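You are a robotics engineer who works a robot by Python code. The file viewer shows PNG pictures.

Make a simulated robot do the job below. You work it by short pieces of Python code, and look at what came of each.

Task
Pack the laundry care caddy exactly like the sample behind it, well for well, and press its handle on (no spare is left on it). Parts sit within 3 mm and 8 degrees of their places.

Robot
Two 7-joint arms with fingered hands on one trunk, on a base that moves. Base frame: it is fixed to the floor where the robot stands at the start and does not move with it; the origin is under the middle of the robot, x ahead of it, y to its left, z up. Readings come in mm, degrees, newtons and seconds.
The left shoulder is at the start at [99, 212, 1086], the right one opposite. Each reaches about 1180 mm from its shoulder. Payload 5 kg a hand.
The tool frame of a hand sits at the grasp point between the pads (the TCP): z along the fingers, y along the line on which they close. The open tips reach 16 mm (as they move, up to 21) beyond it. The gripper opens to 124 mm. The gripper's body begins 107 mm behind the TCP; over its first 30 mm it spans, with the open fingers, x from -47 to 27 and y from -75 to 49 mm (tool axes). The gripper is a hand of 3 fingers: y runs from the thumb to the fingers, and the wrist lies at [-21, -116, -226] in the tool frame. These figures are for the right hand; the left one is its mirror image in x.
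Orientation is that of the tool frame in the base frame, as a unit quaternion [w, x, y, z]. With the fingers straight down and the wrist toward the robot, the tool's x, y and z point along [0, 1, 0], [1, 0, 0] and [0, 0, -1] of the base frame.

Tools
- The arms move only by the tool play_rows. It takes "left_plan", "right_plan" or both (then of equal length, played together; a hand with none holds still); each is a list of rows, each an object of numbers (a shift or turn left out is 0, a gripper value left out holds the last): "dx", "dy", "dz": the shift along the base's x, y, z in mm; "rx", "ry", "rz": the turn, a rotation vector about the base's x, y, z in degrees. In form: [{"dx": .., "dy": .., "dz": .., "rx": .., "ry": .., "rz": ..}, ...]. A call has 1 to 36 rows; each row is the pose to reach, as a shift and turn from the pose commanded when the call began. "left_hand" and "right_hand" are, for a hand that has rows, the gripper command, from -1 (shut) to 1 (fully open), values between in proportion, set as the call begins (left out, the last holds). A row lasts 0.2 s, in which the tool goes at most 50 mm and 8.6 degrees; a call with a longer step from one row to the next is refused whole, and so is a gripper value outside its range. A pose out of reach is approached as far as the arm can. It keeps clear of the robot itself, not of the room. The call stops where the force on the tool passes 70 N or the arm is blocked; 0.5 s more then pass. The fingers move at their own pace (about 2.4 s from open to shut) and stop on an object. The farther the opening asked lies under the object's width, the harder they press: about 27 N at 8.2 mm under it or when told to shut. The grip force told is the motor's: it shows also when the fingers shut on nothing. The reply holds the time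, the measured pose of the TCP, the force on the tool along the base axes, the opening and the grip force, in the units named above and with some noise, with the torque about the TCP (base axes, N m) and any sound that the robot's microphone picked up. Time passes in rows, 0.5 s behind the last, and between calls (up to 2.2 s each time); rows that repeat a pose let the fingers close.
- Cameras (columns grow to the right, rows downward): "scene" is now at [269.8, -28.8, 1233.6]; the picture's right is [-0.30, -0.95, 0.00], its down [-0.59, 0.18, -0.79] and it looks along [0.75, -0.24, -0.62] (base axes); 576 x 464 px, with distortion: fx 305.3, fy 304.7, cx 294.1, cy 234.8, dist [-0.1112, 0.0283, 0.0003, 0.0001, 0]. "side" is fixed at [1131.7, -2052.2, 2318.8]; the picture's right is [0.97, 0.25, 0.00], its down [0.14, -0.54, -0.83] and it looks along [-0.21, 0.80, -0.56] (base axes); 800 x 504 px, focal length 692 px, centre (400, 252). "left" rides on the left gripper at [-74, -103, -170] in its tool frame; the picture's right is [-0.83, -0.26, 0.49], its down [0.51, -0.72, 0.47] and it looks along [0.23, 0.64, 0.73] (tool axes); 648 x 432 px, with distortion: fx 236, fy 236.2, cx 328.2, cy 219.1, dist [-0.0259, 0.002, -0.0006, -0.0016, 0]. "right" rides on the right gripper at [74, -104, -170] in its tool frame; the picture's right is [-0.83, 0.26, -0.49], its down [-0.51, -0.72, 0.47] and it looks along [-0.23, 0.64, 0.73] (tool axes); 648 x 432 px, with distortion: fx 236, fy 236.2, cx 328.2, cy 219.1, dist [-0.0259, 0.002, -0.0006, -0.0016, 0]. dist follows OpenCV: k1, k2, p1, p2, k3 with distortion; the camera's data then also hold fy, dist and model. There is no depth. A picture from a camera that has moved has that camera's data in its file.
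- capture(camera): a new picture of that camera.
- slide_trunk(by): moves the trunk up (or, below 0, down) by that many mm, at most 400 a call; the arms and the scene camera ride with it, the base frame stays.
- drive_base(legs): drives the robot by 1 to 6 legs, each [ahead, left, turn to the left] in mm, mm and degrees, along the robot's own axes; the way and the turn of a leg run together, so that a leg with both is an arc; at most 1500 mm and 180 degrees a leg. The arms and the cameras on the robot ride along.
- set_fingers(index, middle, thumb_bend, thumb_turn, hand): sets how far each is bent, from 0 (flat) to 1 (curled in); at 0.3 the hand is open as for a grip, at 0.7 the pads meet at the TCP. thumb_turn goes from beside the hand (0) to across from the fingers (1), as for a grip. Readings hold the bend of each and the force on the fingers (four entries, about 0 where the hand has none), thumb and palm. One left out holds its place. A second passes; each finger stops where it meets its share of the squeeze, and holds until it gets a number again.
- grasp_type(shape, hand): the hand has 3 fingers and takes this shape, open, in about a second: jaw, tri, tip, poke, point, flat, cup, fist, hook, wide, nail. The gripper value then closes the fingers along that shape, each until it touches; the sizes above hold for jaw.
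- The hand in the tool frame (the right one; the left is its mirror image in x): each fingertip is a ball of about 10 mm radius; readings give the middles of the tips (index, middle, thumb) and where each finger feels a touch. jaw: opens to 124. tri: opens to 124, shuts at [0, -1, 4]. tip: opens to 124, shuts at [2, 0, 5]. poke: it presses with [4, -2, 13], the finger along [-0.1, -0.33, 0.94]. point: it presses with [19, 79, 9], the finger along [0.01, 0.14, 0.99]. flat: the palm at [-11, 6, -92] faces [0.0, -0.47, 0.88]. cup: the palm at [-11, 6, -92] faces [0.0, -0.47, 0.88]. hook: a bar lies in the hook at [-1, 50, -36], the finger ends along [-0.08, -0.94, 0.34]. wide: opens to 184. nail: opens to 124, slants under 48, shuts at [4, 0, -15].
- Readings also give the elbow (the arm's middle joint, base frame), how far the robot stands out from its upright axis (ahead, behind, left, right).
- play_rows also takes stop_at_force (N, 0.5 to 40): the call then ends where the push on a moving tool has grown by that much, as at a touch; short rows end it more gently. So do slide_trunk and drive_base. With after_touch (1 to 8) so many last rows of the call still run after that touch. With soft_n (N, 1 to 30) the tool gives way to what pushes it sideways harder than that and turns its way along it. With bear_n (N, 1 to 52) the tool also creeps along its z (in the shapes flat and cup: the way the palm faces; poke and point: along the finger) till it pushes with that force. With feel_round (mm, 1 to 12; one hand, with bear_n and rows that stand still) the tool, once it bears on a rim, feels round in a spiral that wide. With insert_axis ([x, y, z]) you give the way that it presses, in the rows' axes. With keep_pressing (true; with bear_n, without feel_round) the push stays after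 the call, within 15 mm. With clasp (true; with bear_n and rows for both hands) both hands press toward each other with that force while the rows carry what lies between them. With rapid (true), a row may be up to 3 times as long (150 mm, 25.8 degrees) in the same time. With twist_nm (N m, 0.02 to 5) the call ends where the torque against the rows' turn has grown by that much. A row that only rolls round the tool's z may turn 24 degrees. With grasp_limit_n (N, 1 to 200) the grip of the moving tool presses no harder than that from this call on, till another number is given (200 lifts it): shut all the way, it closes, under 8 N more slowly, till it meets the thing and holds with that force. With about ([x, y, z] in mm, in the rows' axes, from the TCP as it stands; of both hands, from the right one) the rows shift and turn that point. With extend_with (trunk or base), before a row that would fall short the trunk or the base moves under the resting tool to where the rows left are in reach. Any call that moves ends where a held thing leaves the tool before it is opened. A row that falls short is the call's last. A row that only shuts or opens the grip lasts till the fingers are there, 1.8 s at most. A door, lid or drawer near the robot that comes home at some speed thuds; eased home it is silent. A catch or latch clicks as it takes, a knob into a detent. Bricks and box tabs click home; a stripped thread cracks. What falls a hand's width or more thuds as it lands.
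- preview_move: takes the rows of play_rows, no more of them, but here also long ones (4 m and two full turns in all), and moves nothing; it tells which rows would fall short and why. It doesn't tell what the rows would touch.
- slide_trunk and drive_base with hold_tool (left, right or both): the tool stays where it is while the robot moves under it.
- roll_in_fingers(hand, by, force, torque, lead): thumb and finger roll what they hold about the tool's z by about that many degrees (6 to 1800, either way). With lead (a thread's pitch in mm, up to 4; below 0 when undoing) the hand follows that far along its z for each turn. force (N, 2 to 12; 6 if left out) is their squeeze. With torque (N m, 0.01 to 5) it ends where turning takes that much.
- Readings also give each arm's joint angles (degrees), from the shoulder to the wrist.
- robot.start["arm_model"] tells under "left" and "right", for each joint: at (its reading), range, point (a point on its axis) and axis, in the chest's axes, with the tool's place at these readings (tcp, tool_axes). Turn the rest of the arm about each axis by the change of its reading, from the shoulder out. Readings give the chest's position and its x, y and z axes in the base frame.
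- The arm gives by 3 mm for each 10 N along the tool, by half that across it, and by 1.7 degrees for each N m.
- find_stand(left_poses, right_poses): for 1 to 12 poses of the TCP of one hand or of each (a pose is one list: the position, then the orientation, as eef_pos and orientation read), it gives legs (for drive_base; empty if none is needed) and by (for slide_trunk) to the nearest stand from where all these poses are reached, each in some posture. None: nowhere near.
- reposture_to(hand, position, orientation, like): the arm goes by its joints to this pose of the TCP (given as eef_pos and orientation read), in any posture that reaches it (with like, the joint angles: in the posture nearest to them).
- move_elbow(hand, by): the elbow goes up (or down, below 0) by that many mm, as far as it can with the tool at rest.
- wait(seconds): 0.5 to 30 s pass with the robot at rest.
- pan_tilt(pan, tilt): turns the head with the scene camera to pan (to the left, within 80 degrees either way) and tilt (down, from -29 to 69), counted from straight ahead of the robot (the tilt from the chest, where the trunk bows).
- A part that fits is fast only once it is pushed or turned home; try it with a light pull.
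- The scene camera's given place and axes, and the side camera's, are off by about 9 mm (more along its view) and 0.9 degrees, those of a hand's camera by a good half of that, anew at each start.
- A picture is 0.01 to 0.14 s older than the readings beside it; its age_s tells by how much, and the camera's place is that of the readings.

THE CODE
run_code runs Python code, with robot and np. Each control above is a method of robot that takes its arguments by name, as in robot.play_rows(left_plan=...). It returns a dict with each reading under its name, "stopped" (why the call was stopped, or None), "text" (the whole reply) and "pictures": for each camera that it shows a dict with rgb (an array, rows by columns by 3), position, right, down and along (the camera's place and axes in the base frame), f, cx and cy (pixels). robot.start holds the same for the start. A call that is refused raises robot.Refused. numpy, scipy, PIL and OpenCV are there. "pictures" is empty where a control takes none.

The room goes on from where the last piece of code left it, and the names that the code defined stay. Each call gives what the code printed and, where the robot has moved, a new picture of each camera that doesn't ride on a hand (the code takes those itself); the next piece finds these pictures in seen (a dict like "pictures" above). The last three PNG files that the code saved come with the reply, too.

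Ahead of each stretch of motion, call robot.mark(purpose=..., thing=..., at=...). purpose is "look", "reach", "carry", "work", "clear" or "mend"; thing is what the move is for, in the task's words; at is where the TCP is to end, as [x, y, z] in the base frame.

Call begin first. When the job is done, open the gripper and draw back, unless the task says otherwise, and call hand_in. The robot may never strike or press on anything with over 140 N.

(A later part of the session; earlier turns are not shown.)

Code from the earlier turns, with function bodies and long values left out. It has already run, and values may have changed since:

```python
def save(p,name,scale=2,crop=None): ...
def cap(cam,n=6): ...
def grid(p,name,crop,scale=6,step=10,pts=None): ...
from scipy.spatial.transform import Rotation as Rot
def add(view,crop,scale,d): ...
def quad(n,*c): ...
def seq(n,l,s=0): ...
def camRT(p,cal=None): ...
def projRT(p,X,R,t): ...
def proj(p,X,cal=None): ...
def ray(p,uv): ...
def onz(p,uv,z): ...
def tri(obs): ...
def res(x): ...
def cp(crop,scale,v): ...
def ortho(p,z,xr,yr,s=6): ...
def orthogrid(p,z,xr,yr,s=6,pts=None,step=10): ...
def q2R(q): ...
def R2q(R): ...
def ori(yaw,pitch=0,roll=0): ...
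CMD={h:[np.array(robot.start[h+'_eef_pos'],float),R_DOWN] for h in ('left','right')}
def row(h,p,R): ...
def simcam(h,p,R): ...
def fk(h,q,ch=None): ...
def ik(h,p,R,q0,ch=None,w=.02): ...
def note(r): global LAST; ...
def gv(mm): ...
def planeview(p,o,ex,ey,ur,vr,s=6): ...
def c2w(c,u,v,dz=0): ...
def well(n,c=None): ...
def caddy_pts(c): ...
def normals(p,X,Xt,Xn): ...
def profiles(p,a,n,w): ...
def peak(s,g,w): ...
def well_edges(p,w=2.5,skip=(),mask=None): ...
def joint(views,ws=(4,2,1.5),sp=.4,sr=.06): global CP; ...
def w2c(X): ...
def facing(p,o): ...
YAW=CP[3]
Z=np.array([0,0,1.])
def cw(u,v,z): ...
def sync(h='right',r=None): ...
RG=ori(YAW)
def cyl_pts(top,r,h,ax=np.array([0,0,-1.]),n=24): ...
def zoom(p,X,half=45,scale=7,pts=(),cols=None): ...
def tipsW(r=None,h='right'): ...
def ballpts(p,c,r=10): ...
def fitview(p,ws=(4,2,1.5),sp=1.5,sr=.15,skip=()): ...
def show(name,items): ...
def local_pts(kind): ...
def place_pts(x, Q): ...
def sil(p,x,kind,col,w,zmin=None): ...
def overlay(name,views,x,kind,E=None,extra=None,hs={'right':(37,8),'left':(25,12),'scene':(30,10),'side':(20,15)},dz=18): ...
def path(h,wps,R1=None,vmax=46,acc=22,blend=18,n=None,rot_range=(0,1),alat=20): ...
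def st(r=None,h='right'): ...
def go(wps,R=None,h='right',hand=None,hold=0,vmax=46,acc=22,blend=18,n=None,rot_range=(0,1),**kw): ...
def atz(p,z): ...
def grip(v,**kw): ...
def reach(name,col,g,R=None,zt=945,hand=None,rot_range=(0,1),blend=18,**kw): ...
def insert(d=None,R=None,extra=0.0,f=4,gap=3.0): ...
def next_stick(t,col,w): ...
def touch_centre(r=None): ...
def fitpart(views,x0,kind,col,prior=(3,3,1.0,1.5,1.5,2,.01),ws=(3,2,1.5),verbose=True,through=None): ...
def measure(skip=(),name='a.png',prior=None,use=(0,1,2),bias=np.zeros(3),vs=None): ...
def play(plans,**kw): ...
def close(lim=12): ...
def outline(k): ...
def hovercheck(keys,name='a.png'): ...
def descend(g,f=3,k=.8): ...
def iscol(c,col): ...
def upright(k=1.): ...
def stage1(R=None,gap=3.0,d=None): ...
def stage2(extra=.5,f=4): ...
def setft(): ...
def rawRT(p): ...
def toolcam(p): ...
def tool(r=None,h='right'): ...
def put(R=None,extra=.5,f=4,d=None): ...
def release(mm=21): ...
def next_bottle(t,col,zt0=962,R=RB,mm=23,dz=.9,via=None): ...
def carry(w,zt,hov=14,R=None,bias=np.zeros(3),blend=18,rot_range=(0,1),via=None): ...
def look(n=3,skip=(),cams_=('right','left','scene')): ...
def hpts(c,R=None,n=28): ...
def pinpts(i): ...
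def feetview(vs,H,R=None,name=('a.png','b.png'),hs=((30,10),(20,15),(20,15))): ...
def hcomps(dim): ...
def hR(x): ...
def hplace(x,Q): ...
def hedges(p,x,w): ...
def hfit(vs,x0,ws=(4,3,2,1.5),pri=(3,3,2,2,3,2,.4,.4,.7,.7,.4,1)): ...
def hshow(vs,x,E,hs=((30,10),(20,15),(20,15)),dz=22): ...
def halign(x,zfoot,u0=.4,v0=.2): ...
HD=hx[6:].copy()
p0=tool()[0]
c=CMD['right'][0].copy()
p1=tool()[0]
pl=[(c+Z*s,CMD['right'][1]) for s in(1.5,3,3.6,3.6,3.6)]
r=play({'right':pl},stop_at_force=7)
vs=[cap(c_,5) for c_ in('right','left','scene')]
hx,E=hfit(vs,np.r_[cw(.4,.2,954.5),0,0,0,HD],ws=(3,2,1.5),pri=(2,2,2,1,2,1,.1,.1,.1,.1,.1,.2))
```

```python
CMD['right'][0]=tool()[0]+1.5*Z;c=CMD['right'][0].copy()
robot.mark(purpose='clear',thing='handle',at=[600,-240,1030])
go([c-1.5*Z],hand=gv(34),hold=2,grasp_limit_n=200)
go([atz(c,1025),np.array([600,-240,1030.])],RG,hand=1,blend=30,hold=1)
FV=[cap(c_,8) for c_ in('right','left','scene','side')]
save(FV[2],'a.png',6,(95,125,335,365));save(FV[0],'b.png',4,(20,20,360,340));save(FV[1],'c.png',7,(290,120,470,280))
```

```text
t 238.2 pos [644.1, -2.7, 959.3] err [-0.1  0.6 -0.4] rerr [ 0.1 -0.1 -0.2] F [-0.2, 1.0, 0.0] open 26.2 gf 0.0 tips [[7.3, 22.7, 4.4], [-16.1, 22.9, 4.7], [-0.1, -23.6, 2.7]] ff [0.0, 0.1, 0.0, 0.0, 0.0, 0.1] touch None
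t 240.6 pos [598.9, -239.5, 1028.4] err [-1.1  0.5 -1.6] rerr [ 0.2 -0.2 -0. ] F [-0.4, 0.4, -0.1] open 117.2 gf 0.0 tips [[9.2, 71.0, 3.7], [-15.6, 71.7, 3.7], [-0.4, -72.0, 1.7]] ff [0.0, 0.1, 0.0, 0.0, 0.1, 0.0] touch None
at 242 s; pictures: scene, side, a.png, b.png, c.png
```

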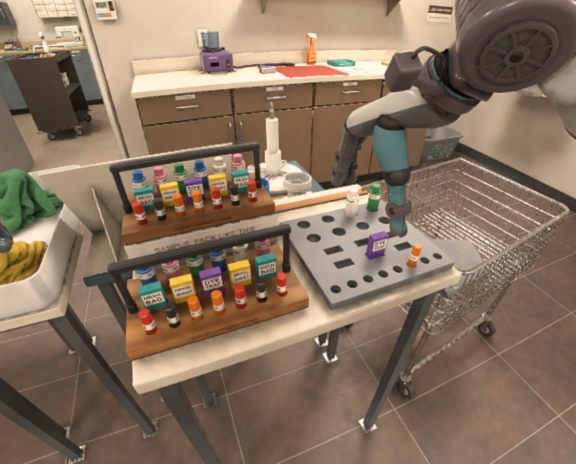

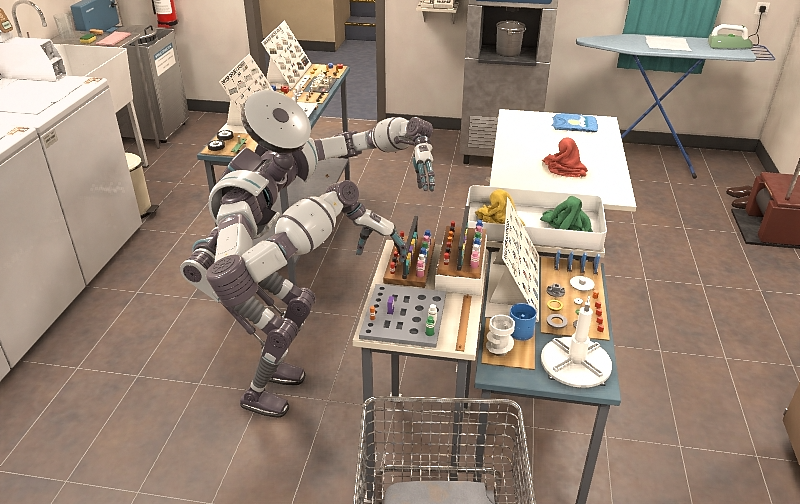

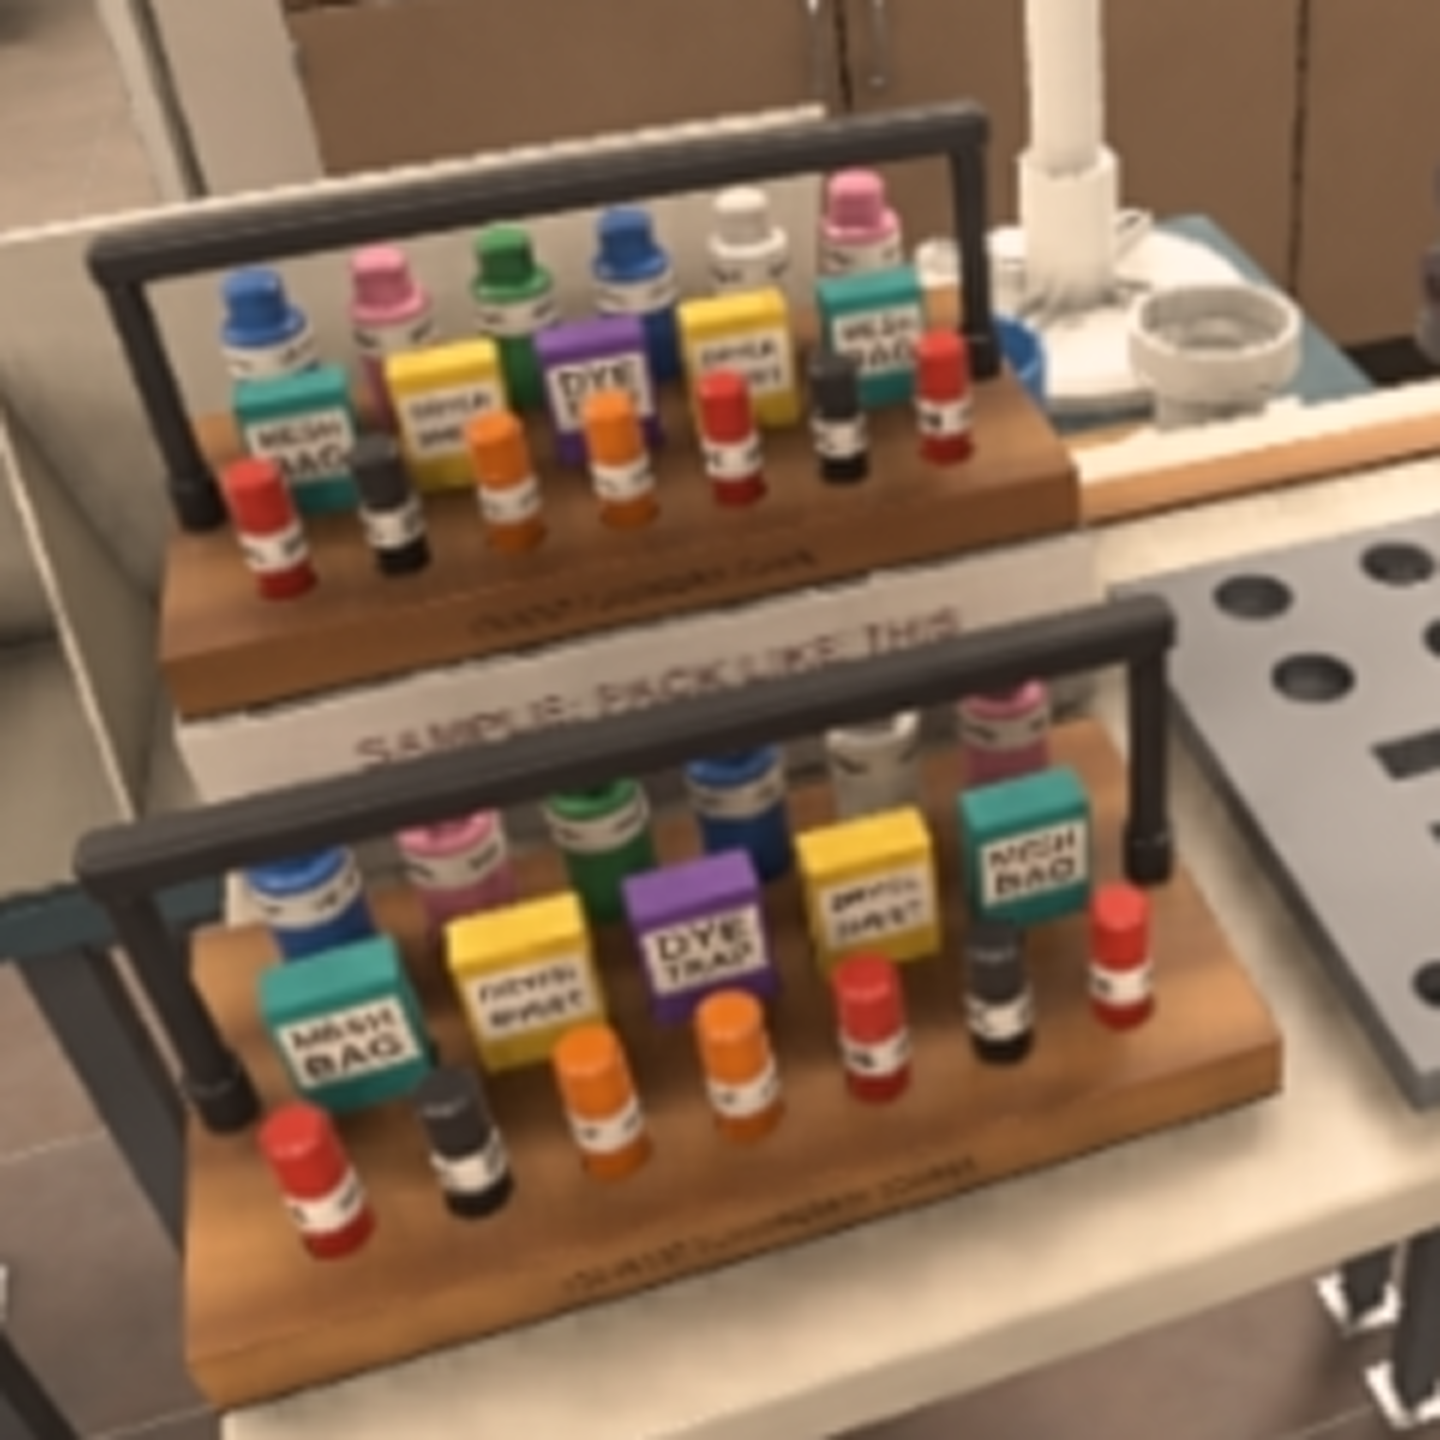

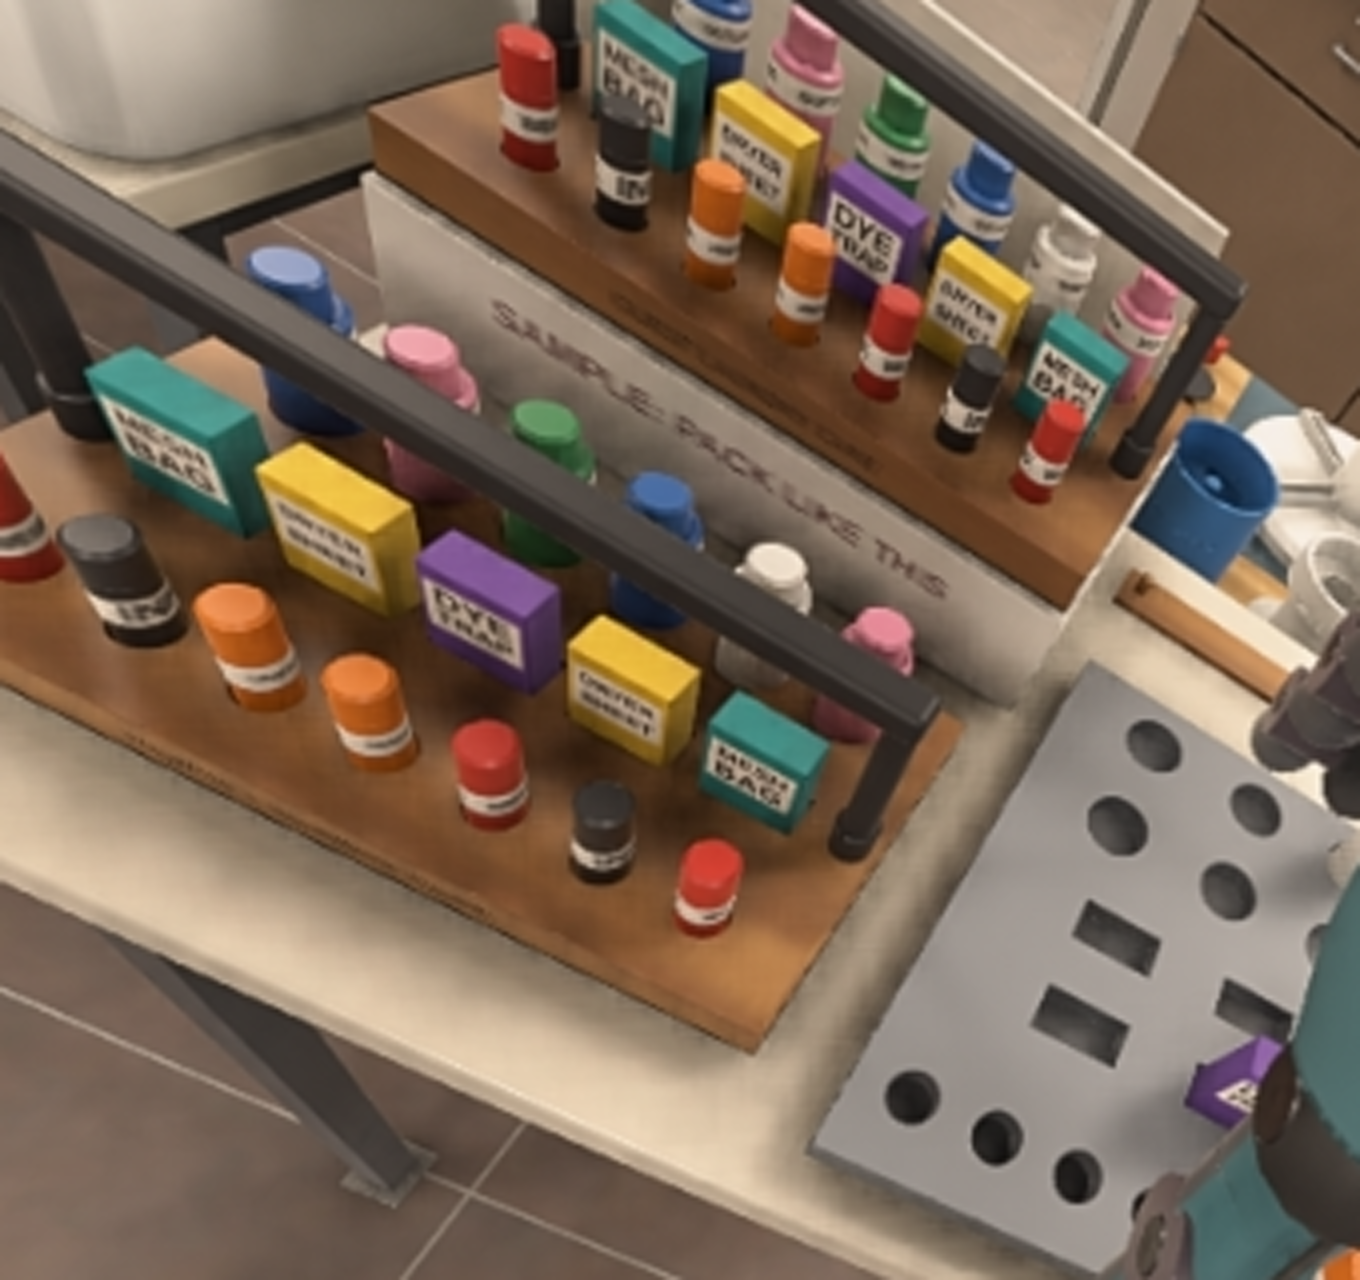

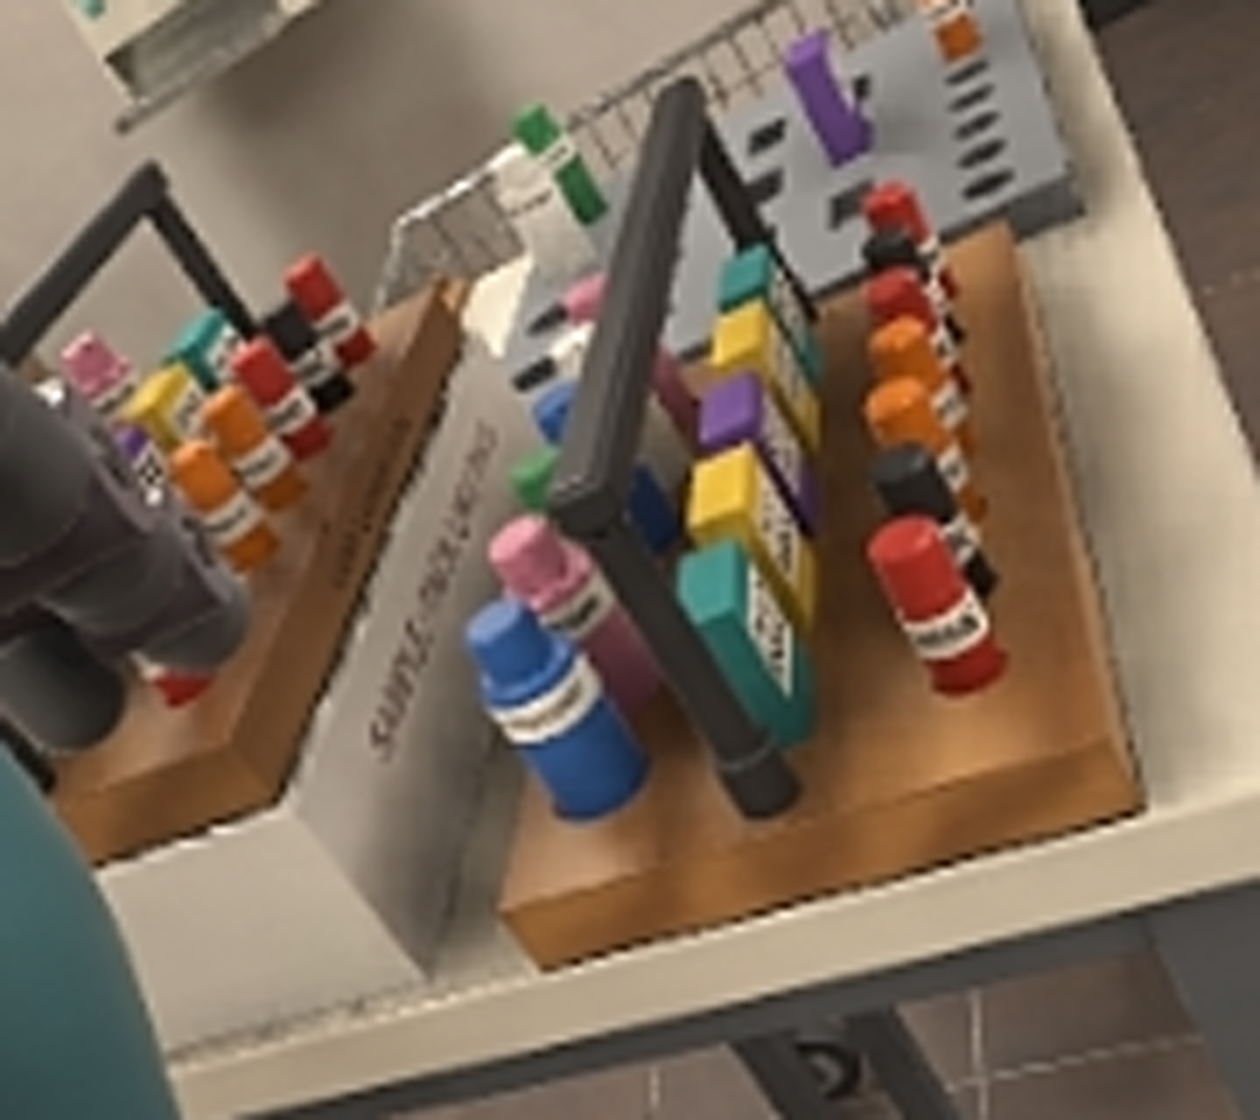

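```python
Q=[]
for i in range(7):Q.append(cyl_pts(atz(well(f'K{i}'),904.4),7.6,0,n=12)[:12])
for i in range(6):Q.append(cyl_pts(atz(well(f'B{i}'),922),9,0,n=12)[:12])
for i in range(5):Q.append(atz(well(f'X{i}'),905.6)+Rot.from_euler('z',YAW,degrees=True).apply(local_pts('box')[:4]))
Q=np.vstack(Q)
grid(FV[0],'a.png',(0,70,265,265),6,pts=proj(FV[0],Q));grid(FV[2],'b.png',(120,220,310,345),8,pts=proj(FV[2],Q));grid(FV[1],'c.png',(340,130,450,250),10,pts=proj(FV[1],Q))
hx,E=hfit(FV[:3],np.r_[cw(.4,.2,954.5),0,0,0,HD],ws=(3,2,1.5),pri=(2,2,2,1,2,1,.1,.1,.1,.1,.1,.2))
```

```text
fit [644.82  -5.45 956.13  -0.03   0.49  -0.08   7.59   5.57   7.4    6.37 131.01  16.3 ] [158, 125, 197] 0.93
 foot [ -0.13 131.1  865.06]
 foot [  -0.51 -130.92  865.22]
at 242 s; pictures: a.png, b.png, c.png
```

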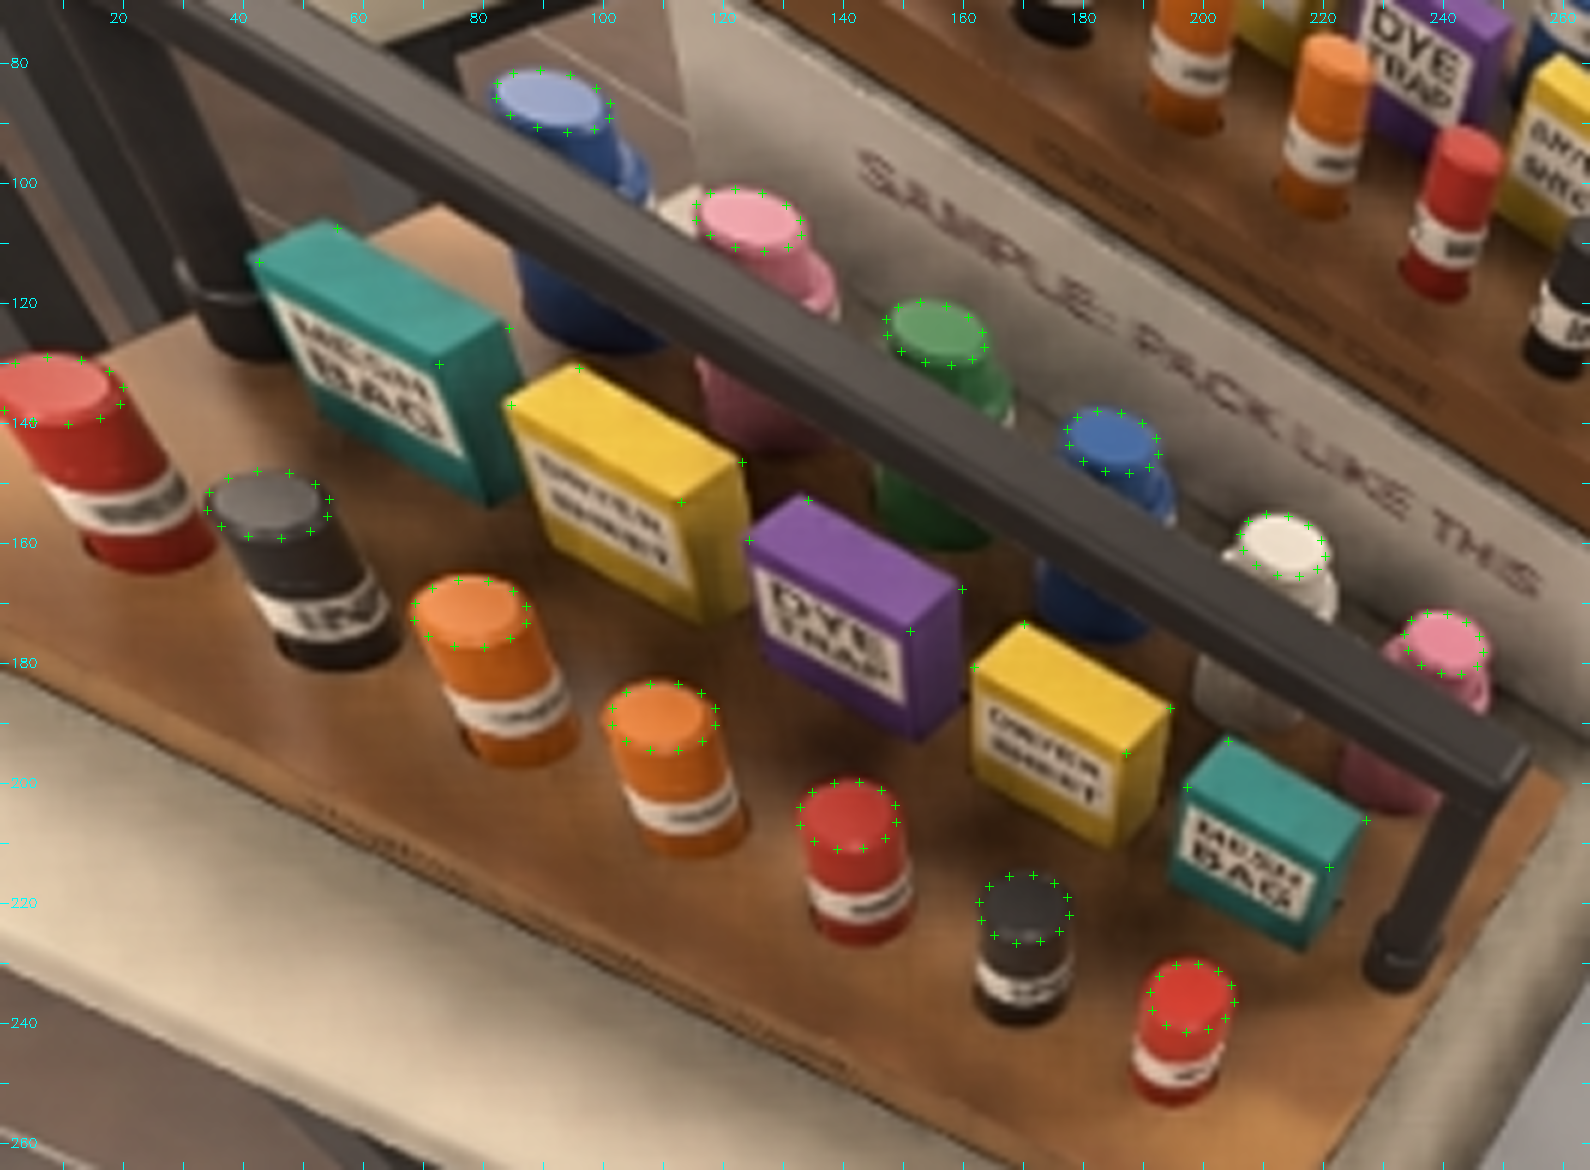

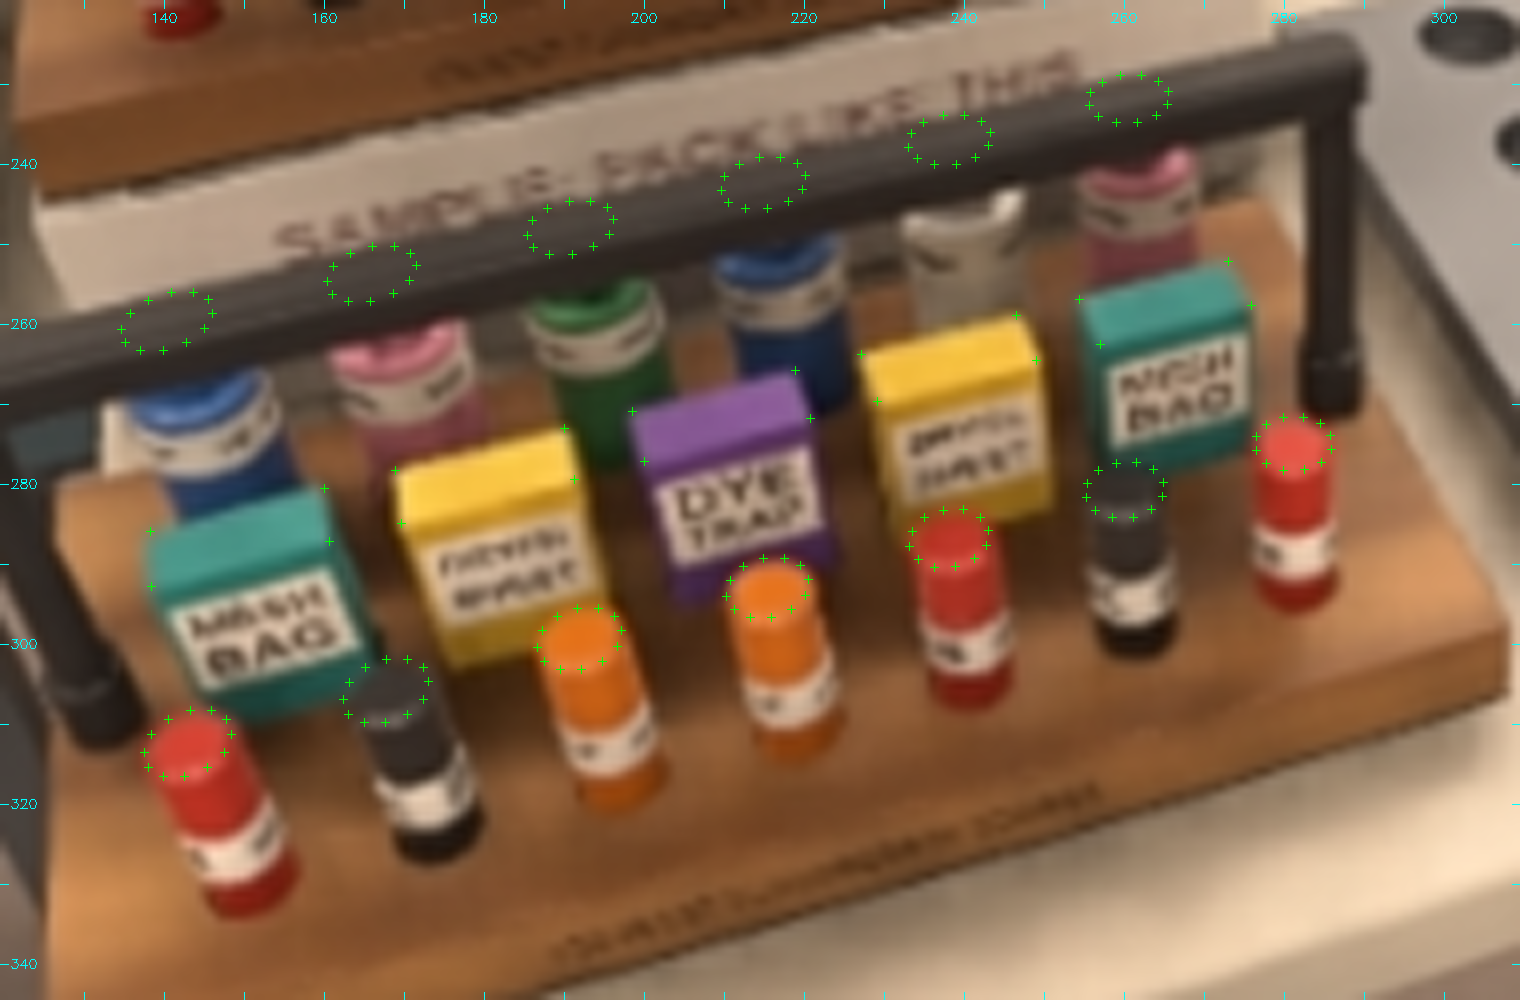

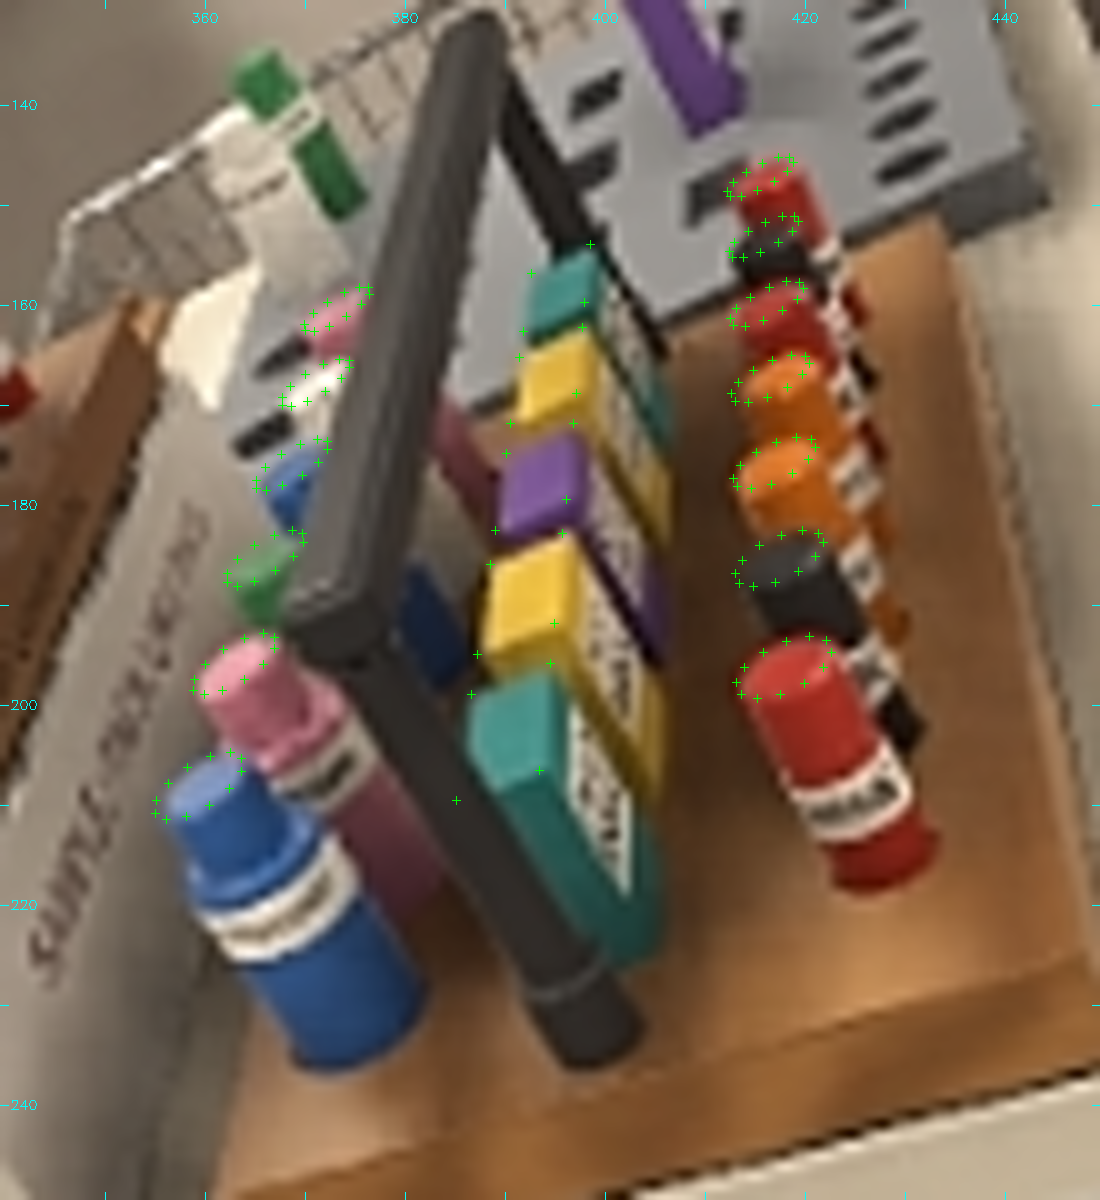

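Request:
hand_in()

```text
Handed in.
```

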